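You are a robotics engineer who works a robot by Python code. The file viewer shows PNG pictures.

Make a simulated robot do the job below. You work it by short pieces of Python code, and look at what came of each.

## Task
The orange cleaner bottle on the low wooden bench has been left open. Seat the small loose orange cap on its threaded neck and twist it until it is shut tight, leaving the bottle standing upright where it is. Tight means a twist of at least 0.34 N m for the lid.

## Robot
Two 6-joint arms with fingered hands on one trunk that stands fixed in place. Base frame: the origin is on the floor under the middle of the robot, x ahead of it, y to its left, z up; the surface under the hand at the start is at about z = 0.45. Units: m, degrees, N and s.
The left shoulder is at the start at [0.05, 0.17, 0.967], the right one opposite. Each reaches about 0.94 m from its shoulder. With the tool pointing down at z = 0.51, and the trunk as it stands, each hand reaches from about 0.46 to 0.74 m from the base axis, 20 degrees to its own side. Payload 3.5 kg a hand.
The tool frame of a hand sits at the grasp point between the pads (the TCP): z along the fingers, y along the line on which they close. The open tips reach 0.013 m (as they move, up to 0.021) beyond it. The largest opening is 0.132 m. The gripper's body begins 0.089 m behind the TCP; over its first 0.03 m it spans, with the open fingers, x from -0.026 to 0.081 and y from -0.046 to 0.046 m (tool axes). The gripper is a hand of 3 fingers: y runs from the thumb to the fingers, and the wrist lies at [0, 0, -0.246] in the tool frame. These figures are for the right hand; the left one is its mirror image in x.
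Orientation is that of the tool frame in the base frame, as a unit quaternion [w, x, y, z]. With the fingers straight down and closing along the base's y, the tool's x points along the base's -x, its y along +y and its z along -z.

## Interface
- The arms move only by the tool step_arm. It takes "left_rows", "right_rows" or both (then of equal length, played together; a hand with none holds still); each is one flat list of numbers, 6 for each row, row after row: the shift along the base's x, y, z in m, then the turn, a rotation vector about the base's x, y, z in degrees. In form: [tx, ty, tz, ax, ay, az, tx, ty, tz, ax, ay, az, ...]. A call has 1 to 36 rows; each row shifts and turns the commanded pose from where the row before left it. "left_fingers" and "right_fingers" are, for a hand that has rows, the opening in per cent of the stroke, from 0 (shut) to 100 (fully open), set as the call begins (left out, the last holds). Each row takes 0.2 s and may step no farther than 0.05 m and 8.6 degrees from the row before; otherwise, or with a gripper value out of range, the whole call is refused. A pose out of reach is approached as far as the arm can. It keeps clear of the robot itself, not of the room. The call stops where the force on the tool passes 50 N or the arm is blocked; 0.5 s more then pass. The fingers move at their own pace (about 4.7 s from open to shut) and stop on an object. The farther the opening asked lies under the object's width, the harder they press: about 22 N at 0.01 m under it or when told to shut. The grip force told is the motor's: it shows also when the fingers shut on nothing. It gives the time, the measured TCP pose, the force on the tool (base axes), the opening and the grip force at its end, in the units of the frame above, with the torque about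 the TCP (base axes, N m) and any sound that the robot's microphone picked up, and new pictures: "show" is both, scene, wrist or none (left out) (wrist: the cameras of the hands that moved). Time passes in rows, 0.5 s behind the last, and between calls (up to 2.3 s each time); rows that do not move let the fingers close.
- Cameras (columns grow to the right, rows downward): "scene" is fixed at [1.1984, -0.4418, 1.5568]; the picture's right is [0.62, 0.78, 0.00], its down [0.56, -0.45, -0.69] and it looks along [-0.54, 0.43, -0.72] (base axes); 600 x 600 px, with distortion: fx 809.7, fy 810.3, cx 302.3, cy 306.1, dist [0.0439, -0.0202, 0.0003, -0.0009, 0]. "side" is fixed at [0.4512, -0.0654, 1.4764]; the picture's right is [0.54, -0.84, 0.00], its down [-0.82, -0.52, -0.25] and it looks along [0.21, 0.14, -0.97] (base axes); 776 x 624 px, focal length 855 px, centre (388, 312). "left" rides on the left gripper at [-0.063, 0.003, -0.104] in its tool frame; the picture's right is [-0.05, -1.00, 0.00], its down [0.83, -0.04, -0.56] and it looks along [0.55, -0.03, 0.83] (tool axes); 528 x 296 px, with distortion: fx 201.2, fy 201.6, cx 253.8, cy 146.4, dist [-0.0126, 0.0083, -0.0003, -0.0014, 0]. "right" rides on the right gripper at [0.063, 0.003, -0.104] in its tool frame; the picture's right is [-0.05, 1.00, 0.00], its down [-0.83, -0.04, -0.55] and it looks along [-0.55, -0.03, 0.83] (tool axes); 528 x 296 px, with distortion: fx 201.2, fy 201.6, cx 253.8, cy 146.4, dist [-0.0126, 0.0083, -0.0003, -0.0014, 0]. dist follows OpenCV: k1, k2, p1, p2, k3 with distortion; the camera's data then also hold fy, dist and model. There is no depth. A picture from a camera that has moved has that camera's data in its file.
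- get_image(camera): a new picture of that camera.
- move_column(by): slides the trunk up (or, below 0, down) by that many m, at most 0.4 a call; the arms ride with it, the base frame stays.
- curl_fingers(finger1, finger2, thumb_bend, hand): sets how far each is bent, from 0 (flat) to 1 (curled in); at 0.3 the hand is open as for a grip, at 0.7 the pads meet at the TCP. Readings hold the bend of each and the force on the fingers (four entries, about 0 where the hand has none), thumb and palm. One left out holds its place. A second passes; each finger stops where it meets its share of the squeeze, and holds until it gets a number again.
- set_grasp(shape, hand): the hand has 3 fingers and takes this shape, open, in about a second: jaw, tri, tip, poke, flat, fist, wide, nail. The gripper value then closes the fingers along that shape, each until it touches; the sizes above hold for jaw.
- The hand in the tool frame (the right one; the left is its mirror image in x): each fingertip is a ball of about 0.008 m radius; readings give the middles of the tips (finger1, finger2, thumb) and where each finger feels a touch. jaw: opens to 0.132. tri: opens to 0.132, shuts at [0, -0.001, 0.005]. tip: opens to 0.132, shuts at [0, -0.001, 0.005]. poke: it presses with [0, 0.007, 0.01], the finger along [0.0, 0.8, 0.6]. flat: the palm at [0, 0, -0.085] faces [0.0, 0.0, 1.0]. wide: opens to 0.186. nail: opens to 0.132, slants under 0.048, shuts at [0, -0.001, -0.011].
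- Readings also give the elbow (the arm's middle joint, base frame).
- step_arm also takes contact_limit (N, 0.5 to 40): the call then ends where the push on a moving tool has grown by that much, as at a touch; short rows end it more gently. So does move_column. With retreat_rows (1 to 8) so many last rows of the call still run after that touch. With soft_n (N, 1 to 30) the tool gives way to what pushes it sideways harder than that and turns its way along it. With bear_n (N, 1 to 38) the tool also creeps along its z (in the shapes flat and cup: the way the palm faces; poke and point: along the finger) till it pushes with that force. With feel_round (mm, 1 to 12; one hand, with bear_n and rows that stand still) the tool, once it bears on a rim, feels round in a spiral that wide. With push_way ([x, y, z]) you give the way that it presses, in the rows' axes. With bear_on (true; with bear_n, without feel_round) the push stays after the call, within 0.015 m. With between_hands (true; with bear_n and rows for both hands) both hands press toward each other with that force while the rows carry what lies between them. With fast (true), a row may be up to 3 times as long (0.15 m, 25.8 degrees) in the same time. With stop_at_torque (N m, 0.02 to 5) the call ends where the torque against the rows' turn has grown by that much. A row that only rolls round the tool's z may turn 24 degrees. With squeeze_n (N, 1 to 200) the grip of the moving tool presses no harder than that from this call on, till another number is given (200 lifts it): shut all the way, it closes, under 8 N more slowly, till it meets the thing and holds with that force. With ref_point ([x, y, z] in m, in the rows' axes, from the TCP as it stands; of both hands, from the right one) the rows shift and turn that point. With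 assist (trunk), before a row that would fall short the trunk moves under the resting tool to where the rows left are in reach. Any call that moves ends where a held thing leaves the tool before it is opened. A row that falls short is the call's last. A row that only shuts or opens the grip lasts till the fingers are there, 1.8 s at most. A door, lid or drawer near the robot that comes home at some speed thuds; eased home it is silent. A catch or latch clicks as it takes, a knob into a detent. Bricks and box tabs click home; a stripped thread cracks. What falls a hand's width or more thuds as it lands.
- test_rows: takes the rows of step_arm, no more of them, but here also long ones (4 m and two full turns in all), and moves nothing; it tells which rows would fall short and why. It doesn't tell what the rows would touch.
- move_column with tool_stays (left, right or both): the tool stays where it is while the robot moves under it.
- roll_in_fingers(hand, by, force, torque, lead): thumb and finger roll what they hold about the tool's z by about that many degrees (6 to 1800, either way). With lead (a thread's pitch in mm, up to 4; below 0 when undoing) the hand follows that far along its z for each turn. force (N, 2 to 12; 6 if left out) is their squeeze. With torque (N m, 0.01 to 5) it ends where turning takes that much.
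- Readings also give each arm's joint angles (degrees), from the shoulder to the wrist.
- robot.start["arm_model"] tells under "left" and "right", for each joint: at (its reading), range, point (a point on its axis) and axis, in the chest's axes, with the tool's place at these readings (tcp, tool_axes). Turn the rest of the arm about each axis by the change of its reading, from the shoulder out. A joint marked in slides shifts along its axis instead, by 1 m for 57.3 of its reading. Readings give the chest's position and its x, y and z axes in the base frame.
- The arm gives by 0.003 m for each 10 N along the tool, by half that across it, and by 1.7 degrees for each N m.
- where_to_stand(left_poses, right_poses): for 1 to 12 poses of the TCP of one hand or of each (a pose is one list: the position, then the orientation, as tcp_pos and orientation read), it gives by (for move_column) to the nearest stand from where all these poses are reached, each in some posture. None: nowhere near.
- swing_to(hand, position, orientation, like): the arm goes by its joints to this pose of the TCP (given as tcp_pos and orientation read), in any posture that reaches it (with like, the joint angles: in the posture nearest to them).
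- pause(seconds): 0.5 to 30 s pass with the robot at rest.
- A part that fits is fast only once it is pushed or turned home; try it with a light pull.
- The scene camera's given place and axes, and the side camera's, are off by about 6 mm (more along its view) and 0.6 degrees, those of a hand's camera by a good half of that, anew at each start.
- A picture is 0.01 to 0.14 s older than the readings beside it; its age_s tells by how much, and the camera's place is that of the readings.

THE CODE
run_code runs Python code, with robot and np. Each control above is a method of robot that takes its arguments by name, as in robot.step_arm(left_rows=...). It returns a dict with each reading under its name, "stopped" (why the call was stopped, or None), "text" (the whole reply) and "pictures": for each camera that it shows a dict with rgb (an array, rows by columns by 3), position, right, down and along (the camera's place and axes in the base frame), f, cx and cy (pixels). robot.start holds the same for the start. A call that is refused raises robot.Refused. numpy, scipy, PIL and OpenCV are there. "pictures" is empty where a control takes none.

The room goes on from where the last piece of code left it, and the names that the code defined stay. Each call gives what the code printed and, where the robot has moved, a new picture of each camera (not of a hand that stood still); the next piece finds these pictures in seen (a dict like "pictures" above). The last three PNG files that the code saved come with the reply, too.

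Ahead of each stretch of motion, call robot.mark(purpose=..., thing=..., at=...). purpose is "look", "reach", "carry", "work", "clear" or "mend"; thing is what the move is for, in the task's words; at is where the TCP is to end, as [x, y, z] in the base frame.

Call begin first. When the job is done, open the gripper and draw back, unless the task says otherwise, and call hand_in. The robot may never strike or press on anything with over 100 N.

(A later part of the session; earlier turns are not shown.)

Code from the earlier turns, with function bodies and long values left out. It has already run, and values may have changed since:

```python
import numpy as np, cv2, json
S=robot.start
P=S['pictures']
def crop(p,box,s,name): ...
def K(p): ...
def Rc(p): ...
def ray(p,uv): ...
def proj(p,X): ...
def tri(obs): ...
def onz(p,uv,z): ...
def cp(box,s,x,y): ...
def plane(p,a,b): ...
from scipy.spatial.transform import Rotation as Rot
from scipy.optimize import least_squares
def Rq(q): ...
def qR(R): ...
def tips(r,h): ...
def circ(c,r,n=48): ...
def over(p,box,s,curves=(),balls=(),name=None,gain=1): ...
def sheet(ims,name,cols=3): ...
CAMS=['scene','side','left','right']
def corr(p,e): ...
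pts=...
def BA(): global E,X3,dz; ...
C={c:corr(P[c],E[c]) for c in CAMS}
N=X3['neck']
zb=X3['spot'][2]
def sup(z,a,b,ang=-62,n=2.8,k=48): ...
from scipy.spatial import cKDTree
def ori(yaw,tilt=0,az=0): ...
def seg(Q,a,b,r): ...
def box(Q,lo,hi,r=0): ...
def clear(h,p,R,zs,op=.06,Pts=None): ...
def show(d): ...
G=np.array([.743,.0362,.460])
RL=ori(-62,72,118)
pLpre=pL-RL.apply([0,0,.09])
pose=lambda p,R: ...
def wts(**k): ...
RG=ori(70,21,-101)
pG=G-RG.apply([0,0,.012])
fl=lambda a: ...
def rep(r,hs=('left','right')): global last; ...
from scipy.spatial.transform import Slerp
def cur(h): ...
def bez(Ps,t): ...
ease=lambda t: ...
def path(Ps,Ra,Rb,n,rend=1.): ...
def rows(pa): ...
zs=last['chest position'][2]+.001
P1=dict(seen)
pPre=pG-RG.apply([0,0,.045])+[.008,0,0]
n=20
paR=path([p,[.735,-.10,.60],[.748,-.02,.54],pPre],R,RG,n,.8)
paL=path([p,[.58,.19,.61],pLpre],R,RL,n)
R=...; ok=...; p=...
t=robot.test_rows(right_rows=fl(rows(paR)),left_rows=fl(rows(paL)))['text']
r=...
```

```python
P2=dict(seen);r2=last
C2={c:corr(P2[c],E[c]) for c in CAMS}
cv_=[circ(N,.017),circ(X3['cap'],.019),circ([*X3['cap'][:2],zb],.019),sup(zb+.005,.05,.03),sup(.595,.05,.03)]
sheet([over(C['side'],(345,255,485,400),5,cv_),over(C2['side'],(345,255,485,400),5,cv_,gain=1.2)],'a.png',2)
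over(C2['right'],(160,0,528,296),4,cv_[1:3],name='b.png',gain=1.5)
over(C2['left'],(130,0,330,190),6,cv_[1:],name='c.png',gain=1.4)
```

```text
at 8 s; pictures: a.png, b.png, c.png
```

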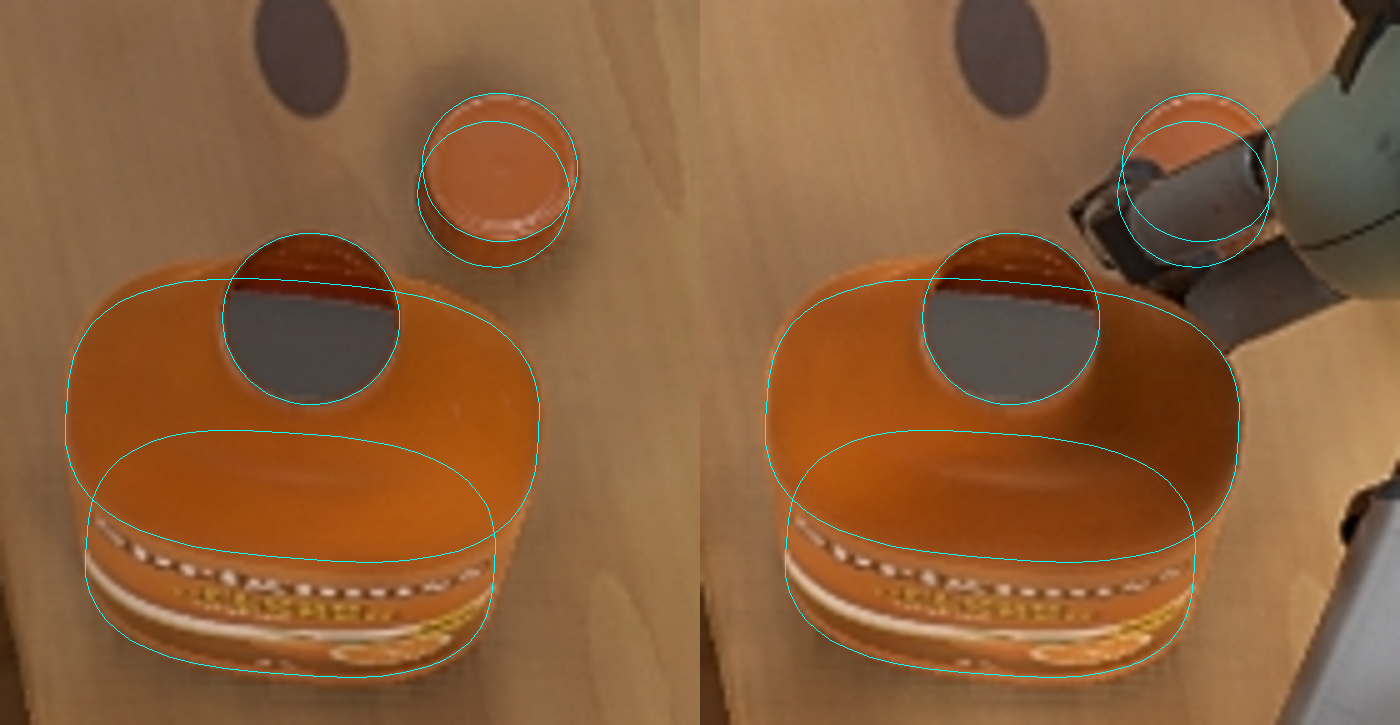

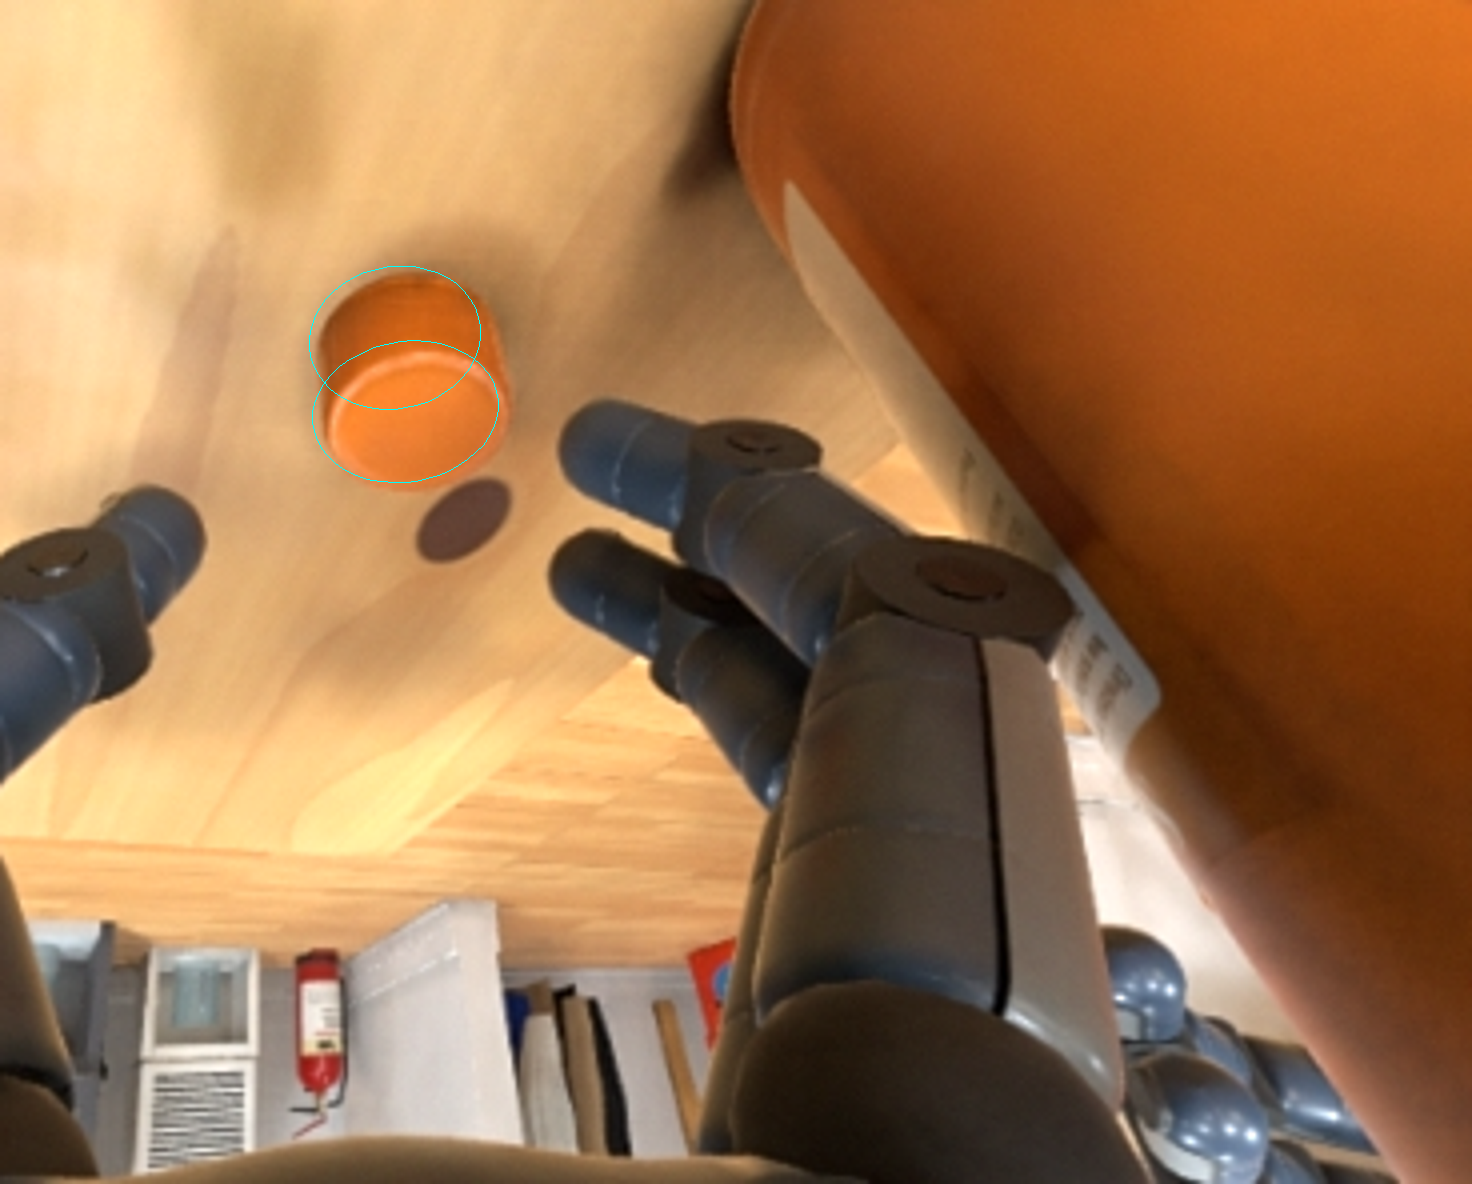

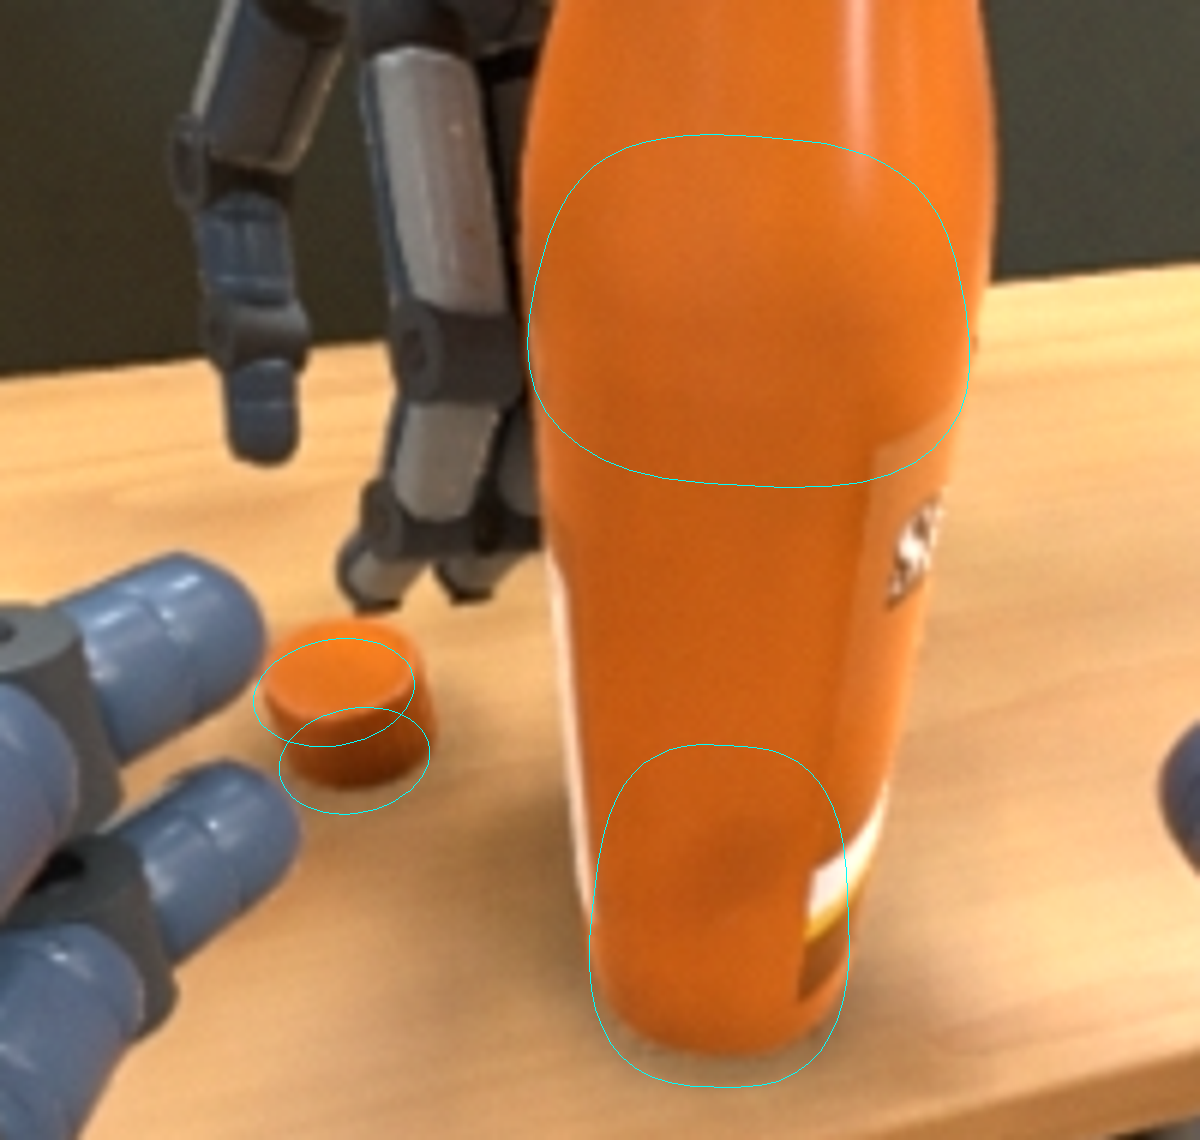

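```python
pts['cap']+=[('right',P2['right'],proj(C2['right'],X3['cap'])[0]+(2.5,1.75),.5),('left',P2['left'],proj(C2['left'],X3['cap'])[0]+(1.2,-4.0),.5)]
pts['spot']+=[('right',P2['right'],cp((160,0),4,464,520.5),.5)]
def blob(p,c,r=14):
    a=np.asarray(p['rgb']).astype(float)[c[1]-r:c[1]+r+1,c[0]-r:c[0]+r+1,0]
    m=a<(a[r,r]+np.percentile(a,80))/2
    n,l=cv2.connectedComponents(m.astype('uint8'));ys,xs=np.nonzero(l==l[r,r]);return np.array([xs.mean()+c[0]-r,ys.mean()+c[1]-r]),len(xs)
b=blob(P1['right'],(449,128),11);print(b,blob(P2['right'],(276,130)),pts['spot'][-1][2])
pts['spot']+=[('right',P1['right'],b[0],.7)]
BA();N=X3['neck'];zb=X3['spot'][2]
C={c:corr(P[c],E[c]) for c in CAMS};C2={c:corr(P2[c],E[c]) for c in CAMS};C1={c:corr(P1[c],E[c]) for c in CAMS}
p,R=cur('right')
def ontool(pic,uv,x,p,R):
    o,v=ray(pic,uv);o=R.inv().apply(o-p);v=R.inv().apply(v);return o+v*(x-o[0])/v[0]
for uv,x in[((962,578),.0225),((1076,612),.0225),((853,565),.0225),((755,443),.0215),((822,455),.0215)]:
    print(ontool(C2['right'],cp((160,0),4,*uv),x,p,R))
TL2=tips(r2,'left');pl,Rl=cur('left')
kn=[pl+Rl.apply(v) for v in([-.0225,.056,-.043],[-.0105,-.056,-.043])]
over(C2['side'],(170,240,350,410),7,balls=[(x,.008) for x in TL2]+[(x,.0105) for x in kn],name='a.png',gain=1.4)
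cv_=[circ(X3['cap'],.019),circ([*X3['cap'][:2],zb],.019),sup(zb+.005,.049,.03,n=2.6),sup(.52,.051,.033,n=2.6),sup(.56,.051,.033,n=2.6),sup(.60,.051,.033,n=2.6)]
over(C2['right'],(160,0,528,296),4,cv_,name='b.png',gain=1.5)
over(C2['left'],(130,0,330,190),6,cv_,name='c.png',gain=1.4)
```

```text
(array([448.1674, 128.8093]), 215) (array([275.4384, 129.6819]), 349) (275.625, 129.75)
cost 43.815951932309204 50 dz 0.0005431494791855929 max 2.6022765000865253
scene [ 5.702   2.1306 18.2159] [-0.121   0.1563 -0.2858]
side [ 0.8624 -6.3998 -0.0914] [ 0.0554 -0.0294  0.1595]
left [ 2.272   2.3326 -0.1551] [ 0.3289  0.1271 -0.2309]
right [-0.1363  3.032  -4.0183] [ 0.1986 -0.2439 -0.0466]
neck [0.6364 0.0294 0.6837] [0.0005 0.0006 0.0013]
cap [0.7411 0.0348 0.4746] [0.0005 0.0008 0.0008]
spot [0.747  0.0959 0.4508] [0.0006 0.0011 0.0013]
corner [0.8759 0.3648 0.4463] [0.0023 0.004  0.0062]
[ 0.0225  0.0539 -0.0491]
[ 0.0225  0.0599 -0.0548]
[ 0.0225  0.0456 -0.0463]
[ 0.0215  0.0482 -0.017 ]
[ 0.0215  0.0545 -0.0212]
at 8 s; pictures: a.png, b.png, c.png
```

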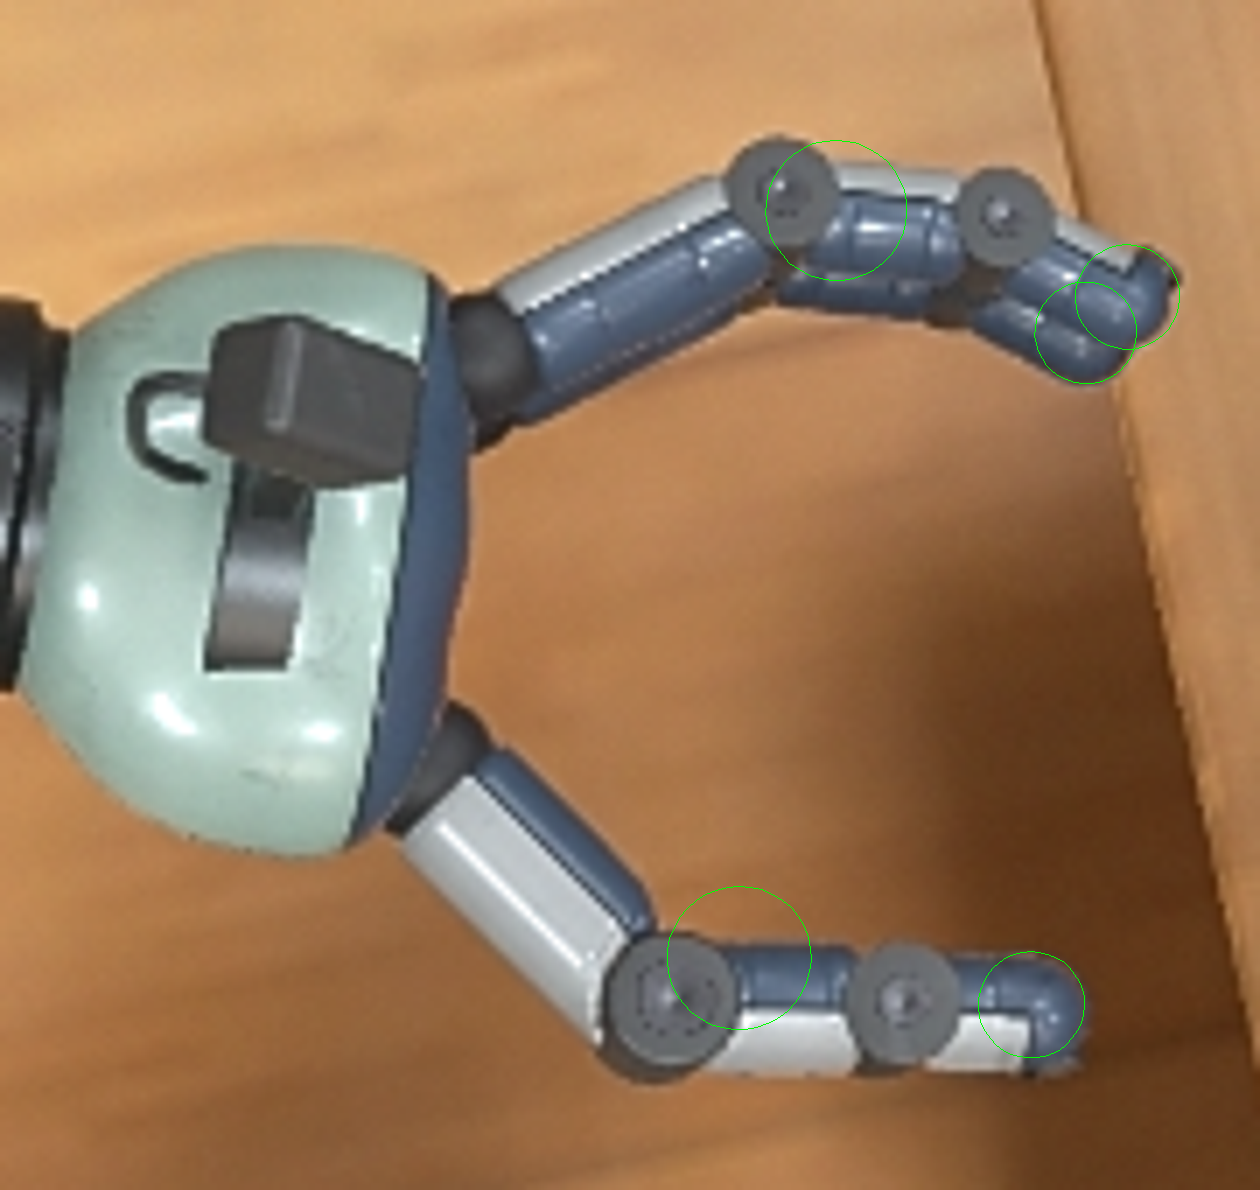

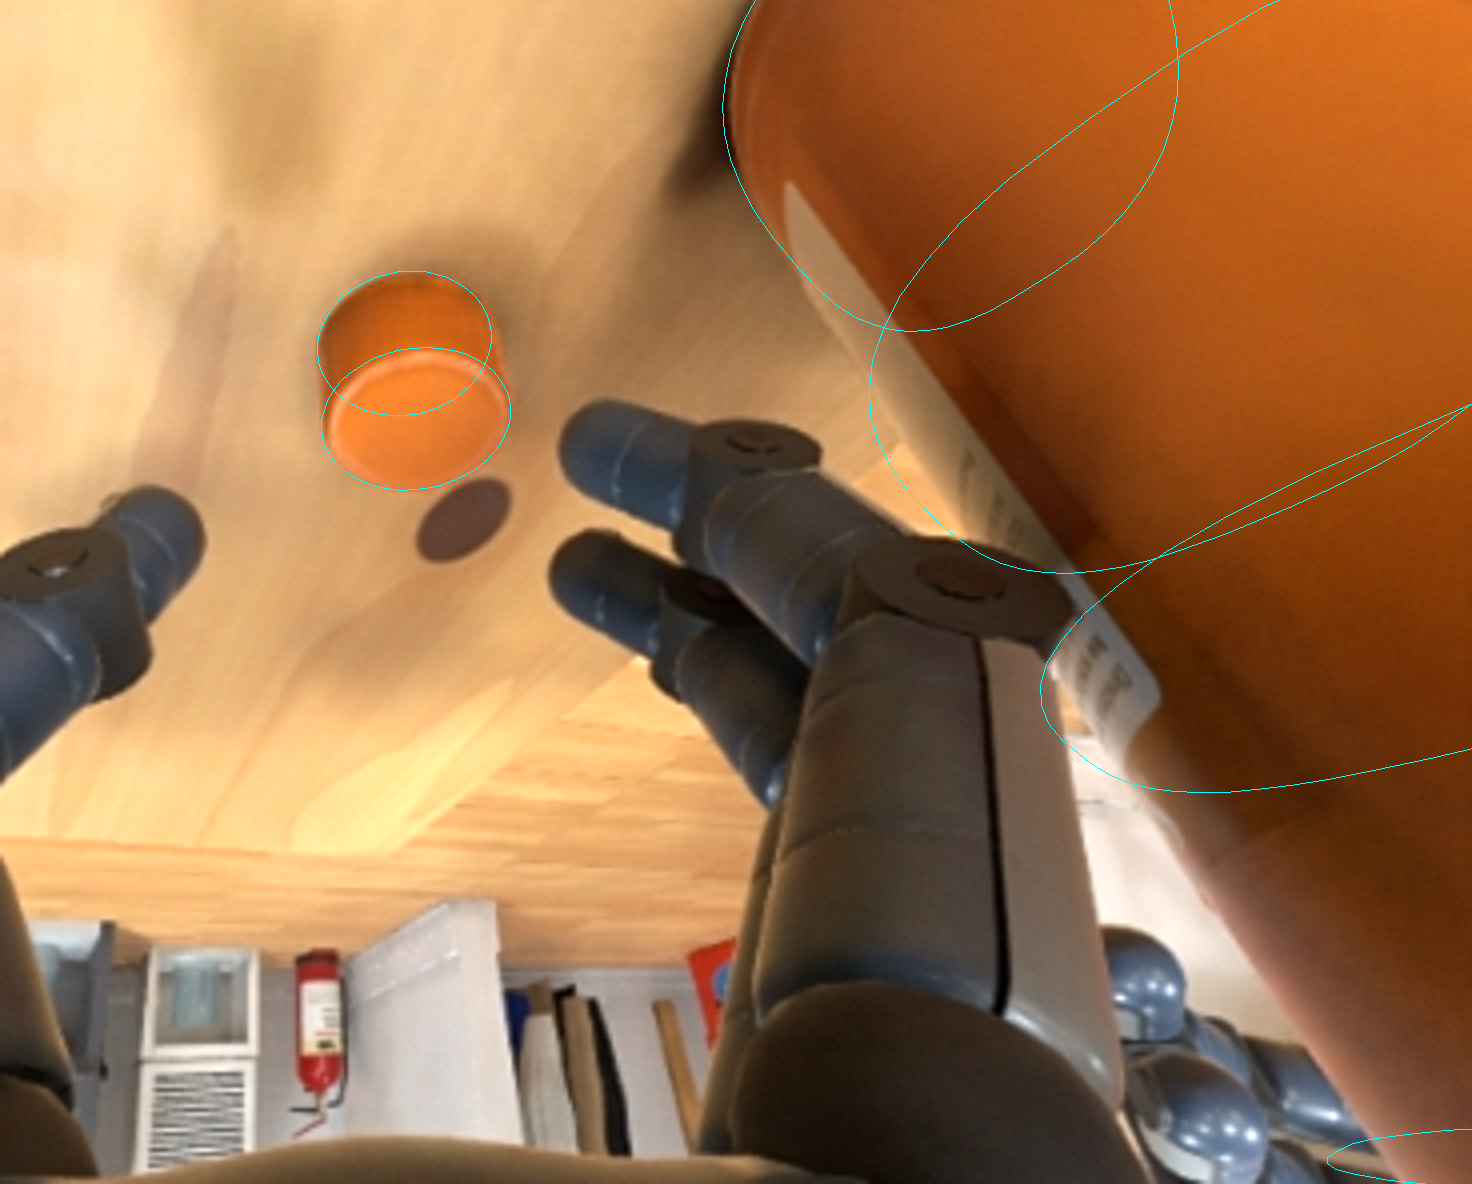

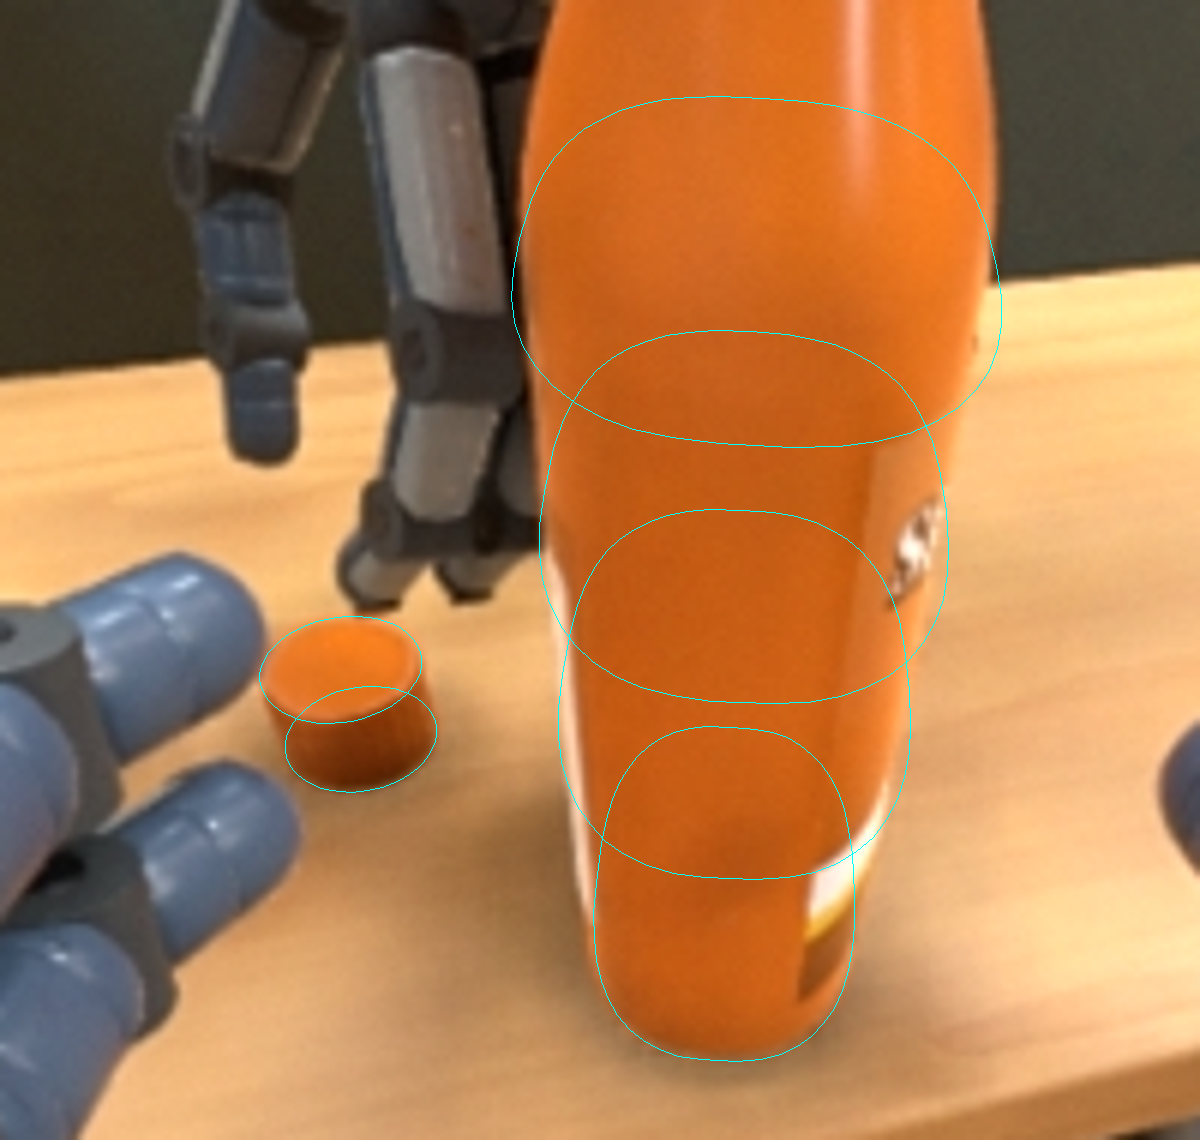

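```python
# fit the bottle's section to its outline in the near views
edges=[(C2['right'],cp((160,0),4,*uv)) for uv in[(840,343),(890,418),(935,485),(1095,735)]]+[(C2['left'],cp((130,0),6,*uv)) for uv in[(547,560),(565,740),(943,540),(905,740)]]
def sil(x):
    a,b,ang,n=x;r=[]
    c=sup(0,a,b,ang,n,k=720)[:,:2]
    for pic,uv in edges:
        o,v=ray(pic,uv);nn=np.array([-v[1],v[0]]);nn/=np.linalg.norm(nn)
        if (N[:2]-o[:2])@nn>0: nn=-nn
        r.append(((c-o[:2])@nn).max())
    return np.array(r)
o=least_squares(lambda x:np.r_[sil(x)/.0005,(x-[.05,.032,-62,2.5])/[.001,.002,3,.3]],[.05,.032,-62,2.5],x_scale=[.001,.001,1,.1]);print(o.x,sil(o.x))
a_,b_,ang_,n_=o.x
prof=np.array([[.45,a_,b_],[.605,a_,b_],[.625,.044,.029],[.645,.031,.024],[.668,.019,.019],[.686,.0175,.0175]])
BP=np.vstack([sup(z,np.interp(z,prof[:,0],prof[:,1]),np.interp(z,prof[:,0],prof[:,2]),ang_,n=np.interp(z,[.6,.66],[n_,2]),k=90) for z in np.arange(.45,.687,.004)])
def knuck(p,R,op):
    Q=R.inv().apply(BP-p);ky=np.interp(op,[.036,.046,.0565,.093,.132],[.049,.052,.055,.060,.057]);ty=op/2+.008
    def cyl(y,z,r,w): return np.hypot(np.maximum(0,np.hypot(Q[:,1]-y,Q[:,2]-z)-r),np.maximum(0,abs(Q[:,0])-w)).min()
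    return min(cyl(ky,-.049,.0095,.0225),cyl(ty+.013,-.017,.008,.0215),*[seg(Q,[x,.033,-.09],[x,ky,-.049],.0105) for x in(-.012,.012)])
print('now',knuck(*cur('right'),.0565),show(clear('right',*cur('right'),zs)))
CAP=X3['cap'].copy();G=np.array([CAP[0],CAP[1],.4635])
res=[]
for yaw in range(40,72,4):
  for tilt in(14,16,18,20):
    for az in(-98,-102,-106,-110):
        R=ori(yaw,tilt,az);p=G-R.apply([0,.001,.0045]);c=clear('right',p,R,zs,.047);k=knuck(p,R,.047)
        hs=R.apply([[.012,.024,.0005],[-.012,.024,.0005],[0,-.027,-.0005]])[:,2]
        if c['L']<.692 and k>.005 and c['body']>.007 and c['fa']>.015: res.append((np.ptp(hs),yaw,tilt,az,k,c,hs))
for s,yaw,tilt,az,k,c,hs in sorted(res,key=lambda x:x[0])[:22]: print(yaw,tilt,az,'kn',round(k,4),show(c),hs)
```

```text
[  0.0505   0.0303 -63.5083   3.0836] [ 0.0002  0.0004  0.0005  0.0003 -0.0001 -0.0002 -0.0003 -0.0009]
now 0.0 fing=0.016 body=0.019 cam=0.052 wr=0.051 fa=0.053 L=0.688 pitch=82.014
44 14 -110 kn 0.0162 fing=0.016 body=0.007 cam=0.014 wr=0.020 fa=0.017 L=0.689 pitch=78.150 [-0.0005  0.0047 -0.0024]
40 14 -110 kn 0.0198 fing=0.017 body=0.008 cam=0.010 wr=0.020 fa=0.017 L=0.689 pitch=78.149 [-0.0001  0.0049 -0.0028]
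56 18 -102 kn 0.006 fing=0.011 body=0.008 cam=0.031 wr=0.024 fa=0.026 L=0.690 pitch=78.440 [-0.0011  0.0057 -0.0026]
44 16 -106 kn 0.0154 fing=0.015 body=0.007 cam=0.017 wr=0.021 fa=0.022 L=0.689 pitch=78.119 [-0.      0.0057 -0.0032]
52 18 -102 kn 0.0087 fing=0.012 body=0.008 cam=0.028 wr=0.024 fa=0.026 L=0.690 pitch=78.439 [-0.0006  0.0061 -0.0032]
40 16 -106 kn 0.0189 fing=0.017 body=0.008 cam=0.013 wr=0.021 fa=0.022 L=0.689 pitch=78.118 [ 0.0005  0.006  -0.0037]
48 18 -102 kn 0.0117 fing=0.014 body=0.008 cam=0.024 wr=0.024 fa=0.026 L=0.690 pitch=78.439 [ 0.      0.0064 -0.0037]
52 20 -102 kn 0.0076 fing=0.011 body=0.007 cam=0.029 wr=0.024 fa=0.031 L=0.688 pitch=77.711 [-0.0006  0.0068 -0.0036]
44 18 -102 kn 0.015 fing=0.015 body=0.009 cam=0.020 wr=0.024 fa=0.026 L=0.690 pitch=78.438 [ 0.0006  0.0067 -0.0042]
48 20 -102 kn 0.0104 fing=0.012 body=0.008 cam=0.025 wr=0.024 fa=0.031 L=0.687 pitch=77.710 [ 0.0001  0.0072 -0.0041]
40 18 -102 kn 0.0183 fing=0.017 body=0.010 cam=0.016 wr=0.024 fa=0.026 L=0.690 pitch=78.437 [ 0.0012  0.007  -0.0047]
44 20 -102 kn 0.0137 fing=0.014 body=0.008 cam=0.022 wr=0.024 fa=0.031 L=0.687 pitch=77.709 [ 0.0007  0.0075 -0.0047]
40 20 -102 kn 0.0171 fing=0.015 body=0.009 cam=0.018 wr=0.024 fa=0.031 L=0.687 pitch=77.708 [ 0.0013  0.0078 -0.0052]
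at 8 s; pictures: none, as the robot has not moved
```

```python
RG=ori(47,15,-107);pG=G-RG.apply([0,.001,.0045])
p,R=cur('right');pa=path([p,pG+[.003,-.002,.03],pG],R,RG,8,.65)
CP=np.vstack([circ([CAP[0],CAP[1],z],.019,90) for z in np.arange(.451,.475,.002)])
for p,R in pa:
    tp=p+R.apply([[.012,.033,.005],[-.012,.033,.005],[0,-.034,.004]])
    print(round(knuck(p,R,.05),4),show(clear('right',p,R,zs,.05)),cKDTree(CP).query(tp)[0]-.008,tp[:,2])
t=robot.test_rows(right_rows=fl(rows(pa)))['text'];print(t)
if t.startswith('every'):
    robot.mark(purpose='reach',thing='orange cap',at=fl(pG))
    r=robot.step_arm(right_rows=fl(rows(pa)),right_fingers=38,contact_limit=4);rep(r,['right']);print(pG,qR(RG))
```

```text
0.0013 fing=0.017 body=0.019 cam=0.052 wr=0.051 fa=0.053 L=0.688 pitch=82.014 [0.0295 0.0353 0.0375] [0.5078 0.5162 0.5092]
0.0004 fing=0.015 body=0.017 cam=0.048 wr=0.047 fa=0.048 L=0.687 pitch=81.610 [0.0267 0.0325 0.0342] [0.5054 0.5134 0.5058]
0.0016 fing=0.013 body=0.013 cam=0.043 wr=0.043 fa=0.041 L=0.687 pitch=81.127 [0.0227 0.0283 0.0294] [0.5016 0.509  0.5008]
0.0052 fing=0.012 body=0.011 cam=0.036 wr=0.037 fa=0.034 L=0.688 pitch=80.685 [0.0178 0.023  0.0235] [0.4965 0.5032 0.4944]
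0.0098 fing=0.014 body=0.010 cam=0.029 wr=0.033 fa=0.027 L=0.689 pitch=80.305 [0.0125 0.017  0.0173] [0.4901 0.4963 0.487 ]
0.0134 fing=0.015 body=0.010 cam=0.023 wr=0.029 fa=0.022 L=0.690 pitch=79.912 [0.0079 0.0113 0.0121] [0.483  0.4886 0.4792]
0.0137 fing=0.015 body=0.009 cam=0.021 wr=0.025 fa=0.020 L=0.690 pitch=79.311 [0.0058 0.0073 0.0096] [0.4755 0.4811 0.4717]
0.0134 fing=0.015 body=0.008 cam=0.019 wr=0.023 fa=0.020 L=0.690 pitch=78.749 [0.0066 0.0061 0.0085] [0.4688 0.4744 0.465 ]
0.0131 fing=0.014 body=0.007 cam=0.019 wr=0.021 fa=0.019 L=0.690 pitch=78.338 [0.0072 0.0067 0.0079] [0.4639 0.4694 0.46  ]
every row is in reach
right fingertips at the last pose, as now bent (base frame): [[0.707, 0.049, 0.463], [0.723, 0.066, 0.468], [0.769, 0.008, 0.458]]
t 11.4 stopped stopped in row 8 (right hand): the force on the tool changed by as much as was asked; the commanded pose now lies on the row's line, as far along as the tool got chest [-0.0009, 0.0003, 0.7595]
right tcp_pos=[0.7414, 0.0337, 0.4681] orientation=[0.086, -0.397, 0.908, 0.1] force=[-0.7, -0.2, 0.7] ft_torque=[-0.04, 0.01, -0.01] opening=0.0509 gripper_force=0.1 finger forces=[0.0, 0.0, 0.0, 0.0, 0.6, 0.0] fingertips=[[0.0117, 0.0331, 0.0051], [-0.0118, 0.0327, 0.0052], [-0.0003, -0.0341, 0.0042]] joint angles=[-11.8, 85.7, 0.0, 15.4, 13.6, -78.6, -127.4]
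   right_touch [None, None, [0.0051, -0.037, 0.0142]]
   right joints allow a turn about the tool's z of [300.0, -40.0]
   stopped in row 8 (right hand) the force on the tool changed by as much as was asked; the commanded pose now lies on the row's line, as far along as the tool got
[0.7415 0.033  0.4677] [0.08476998079328289, -0.39533771536352674, 0.9092144983202156, 0.09925289523118358]
at 11 s; pictures: scene, right, side
```

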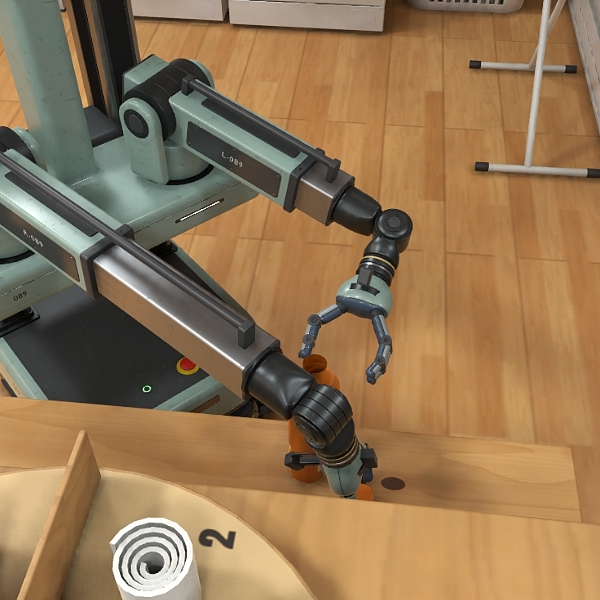

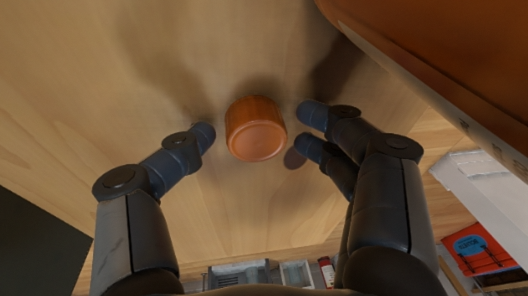

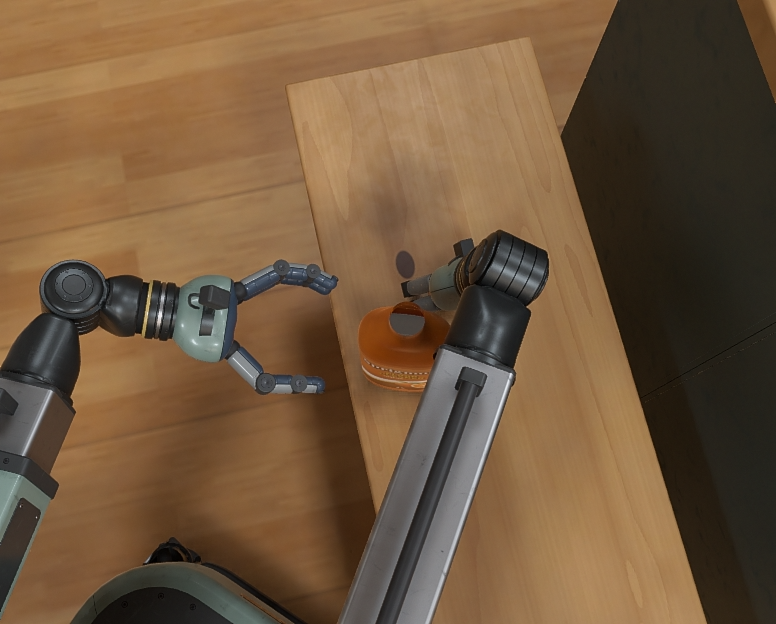

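```python
P3=dict(seen);r3=last
p,R=cur('right');print('touch',p+R.apply(last['right_touch'][2]))
C3=corr(P3['right'],E['right'])
over(C3,(170,70,350,190),8,[circ(CAP,.019),circ([*CAP[:2],zb],.019)],balls=[(x,.008) for x in tips(last,'right')],name='a.png',gain=1.6)
print(R.inv().apply(G-p),tips(last,'right'))
```

```text
touch [0.7664 0.0091 0.449 ]
[0.0005 0.0004 0.0047] [[0.7095 0.0487 0.4642]
 [0.7256 0.065  0.4696]
 [0.7671 0.0123 0.4603]]
at 11 s; pictures: a.png
```

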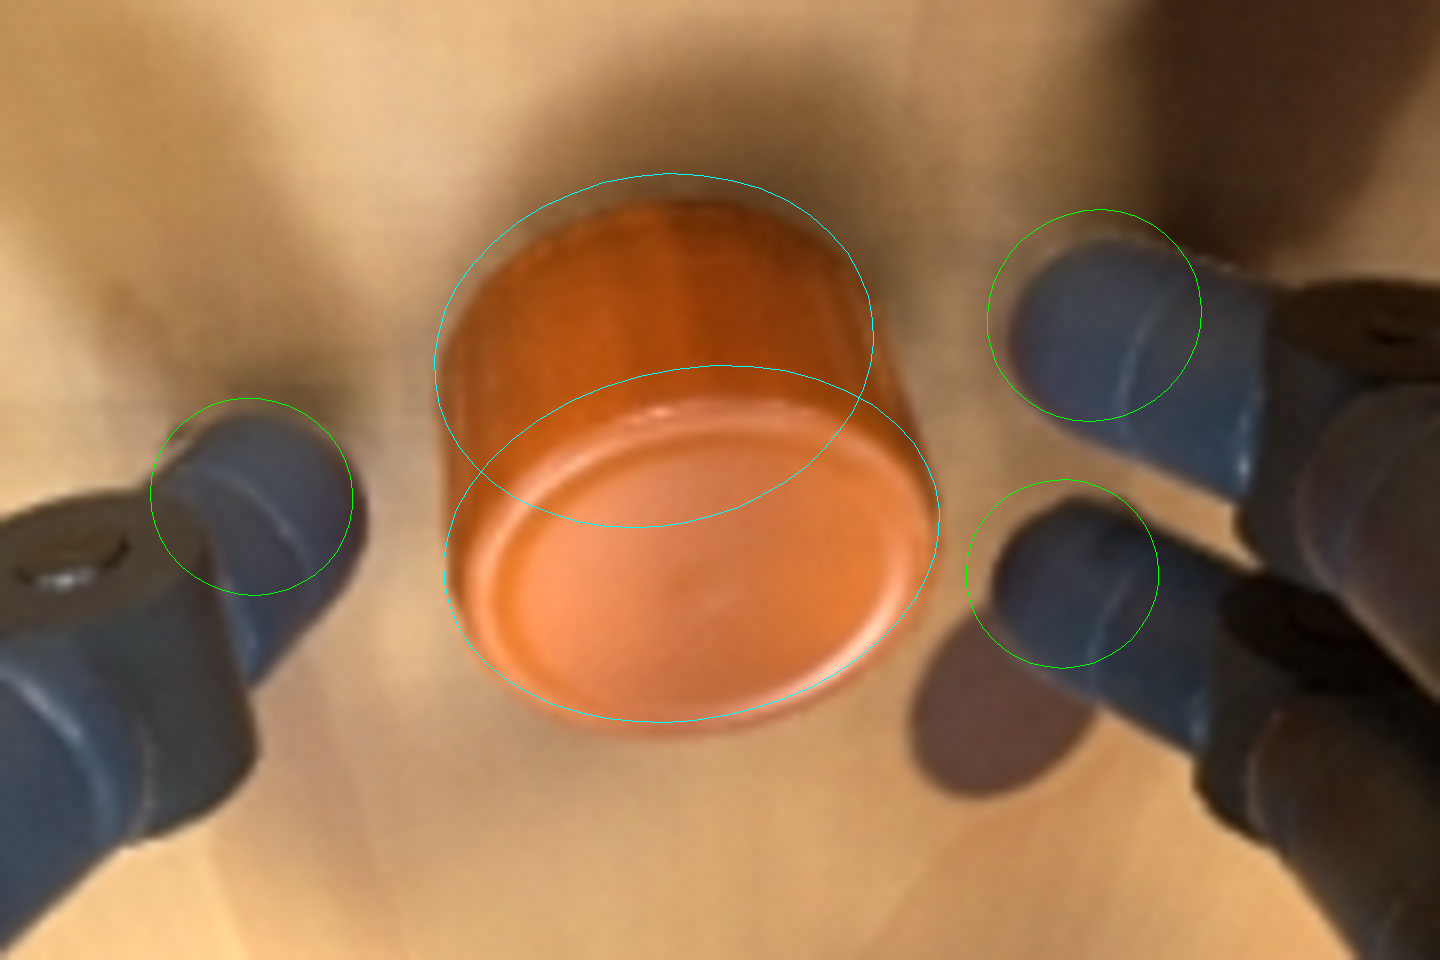

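```python
robot.mark(purpose='reach',thing='orange cap',at=fl(p+[0,0,.001]))
r=robot.step_arm(right_rows=[0,0,.001,0,0,0]+[0]*30,right_fingers=0,squeeze_n=9);rep(r,['right'])
q=robot.get_image(camera='right')['pictures']['right']
over(corr(q,E['right']),(170,70,350,190),8,[circ(CAP,.019),circ([*CAP[:2],zb],.019)],balls=[(x,.008) for x in tips(last,'right')],name='a.png',gain=1.6)
print(tips(last,'right'))
```

```text
t 12.9 stopped None chest [-0.0009, 0.0003, 0.7595]
right tcp_pos=[0.7409, 0.0324, 0.4674] orientation=[0.085, -0.397, 0.908, 0.101] force=[0.3, -0.3, 0.3] ft_torque=[0.0, -0.01, 0.0] opening=0.0326 gripper_force=8.6 finger forces=[3.5, 4.1, 0.0, 0.0, 7.9, 0.1] fingertips=[[0.012, 0.0224, 0.005], [-0.0121, 0.0251, 0.005], [0.0001, -0.0249, 0.0038]] joint angles=[-11.7, 85.6, 0.0, 15.4, 13.6, -78.6, -127.5]
   left_mean force [0.15, 0.11, 0.06]
   right_mean force [-0.2, 0.01, 1.11]
   right_touch [[0.0087, 0.0169, 0.0051], [-0.0088, 0.0207, 0.0045], [0.0, -0.0189, 0.0049]]
   right joints allow a turn about the tool's z of [300.0, -40.0]
[[0.7167 0.0401 0.4624]
 [0.7308 0.0588 0.4683]
 [0.7595 0.0167 0.4608]]
at 13 s; pictures: scene, right, side, a.png
```

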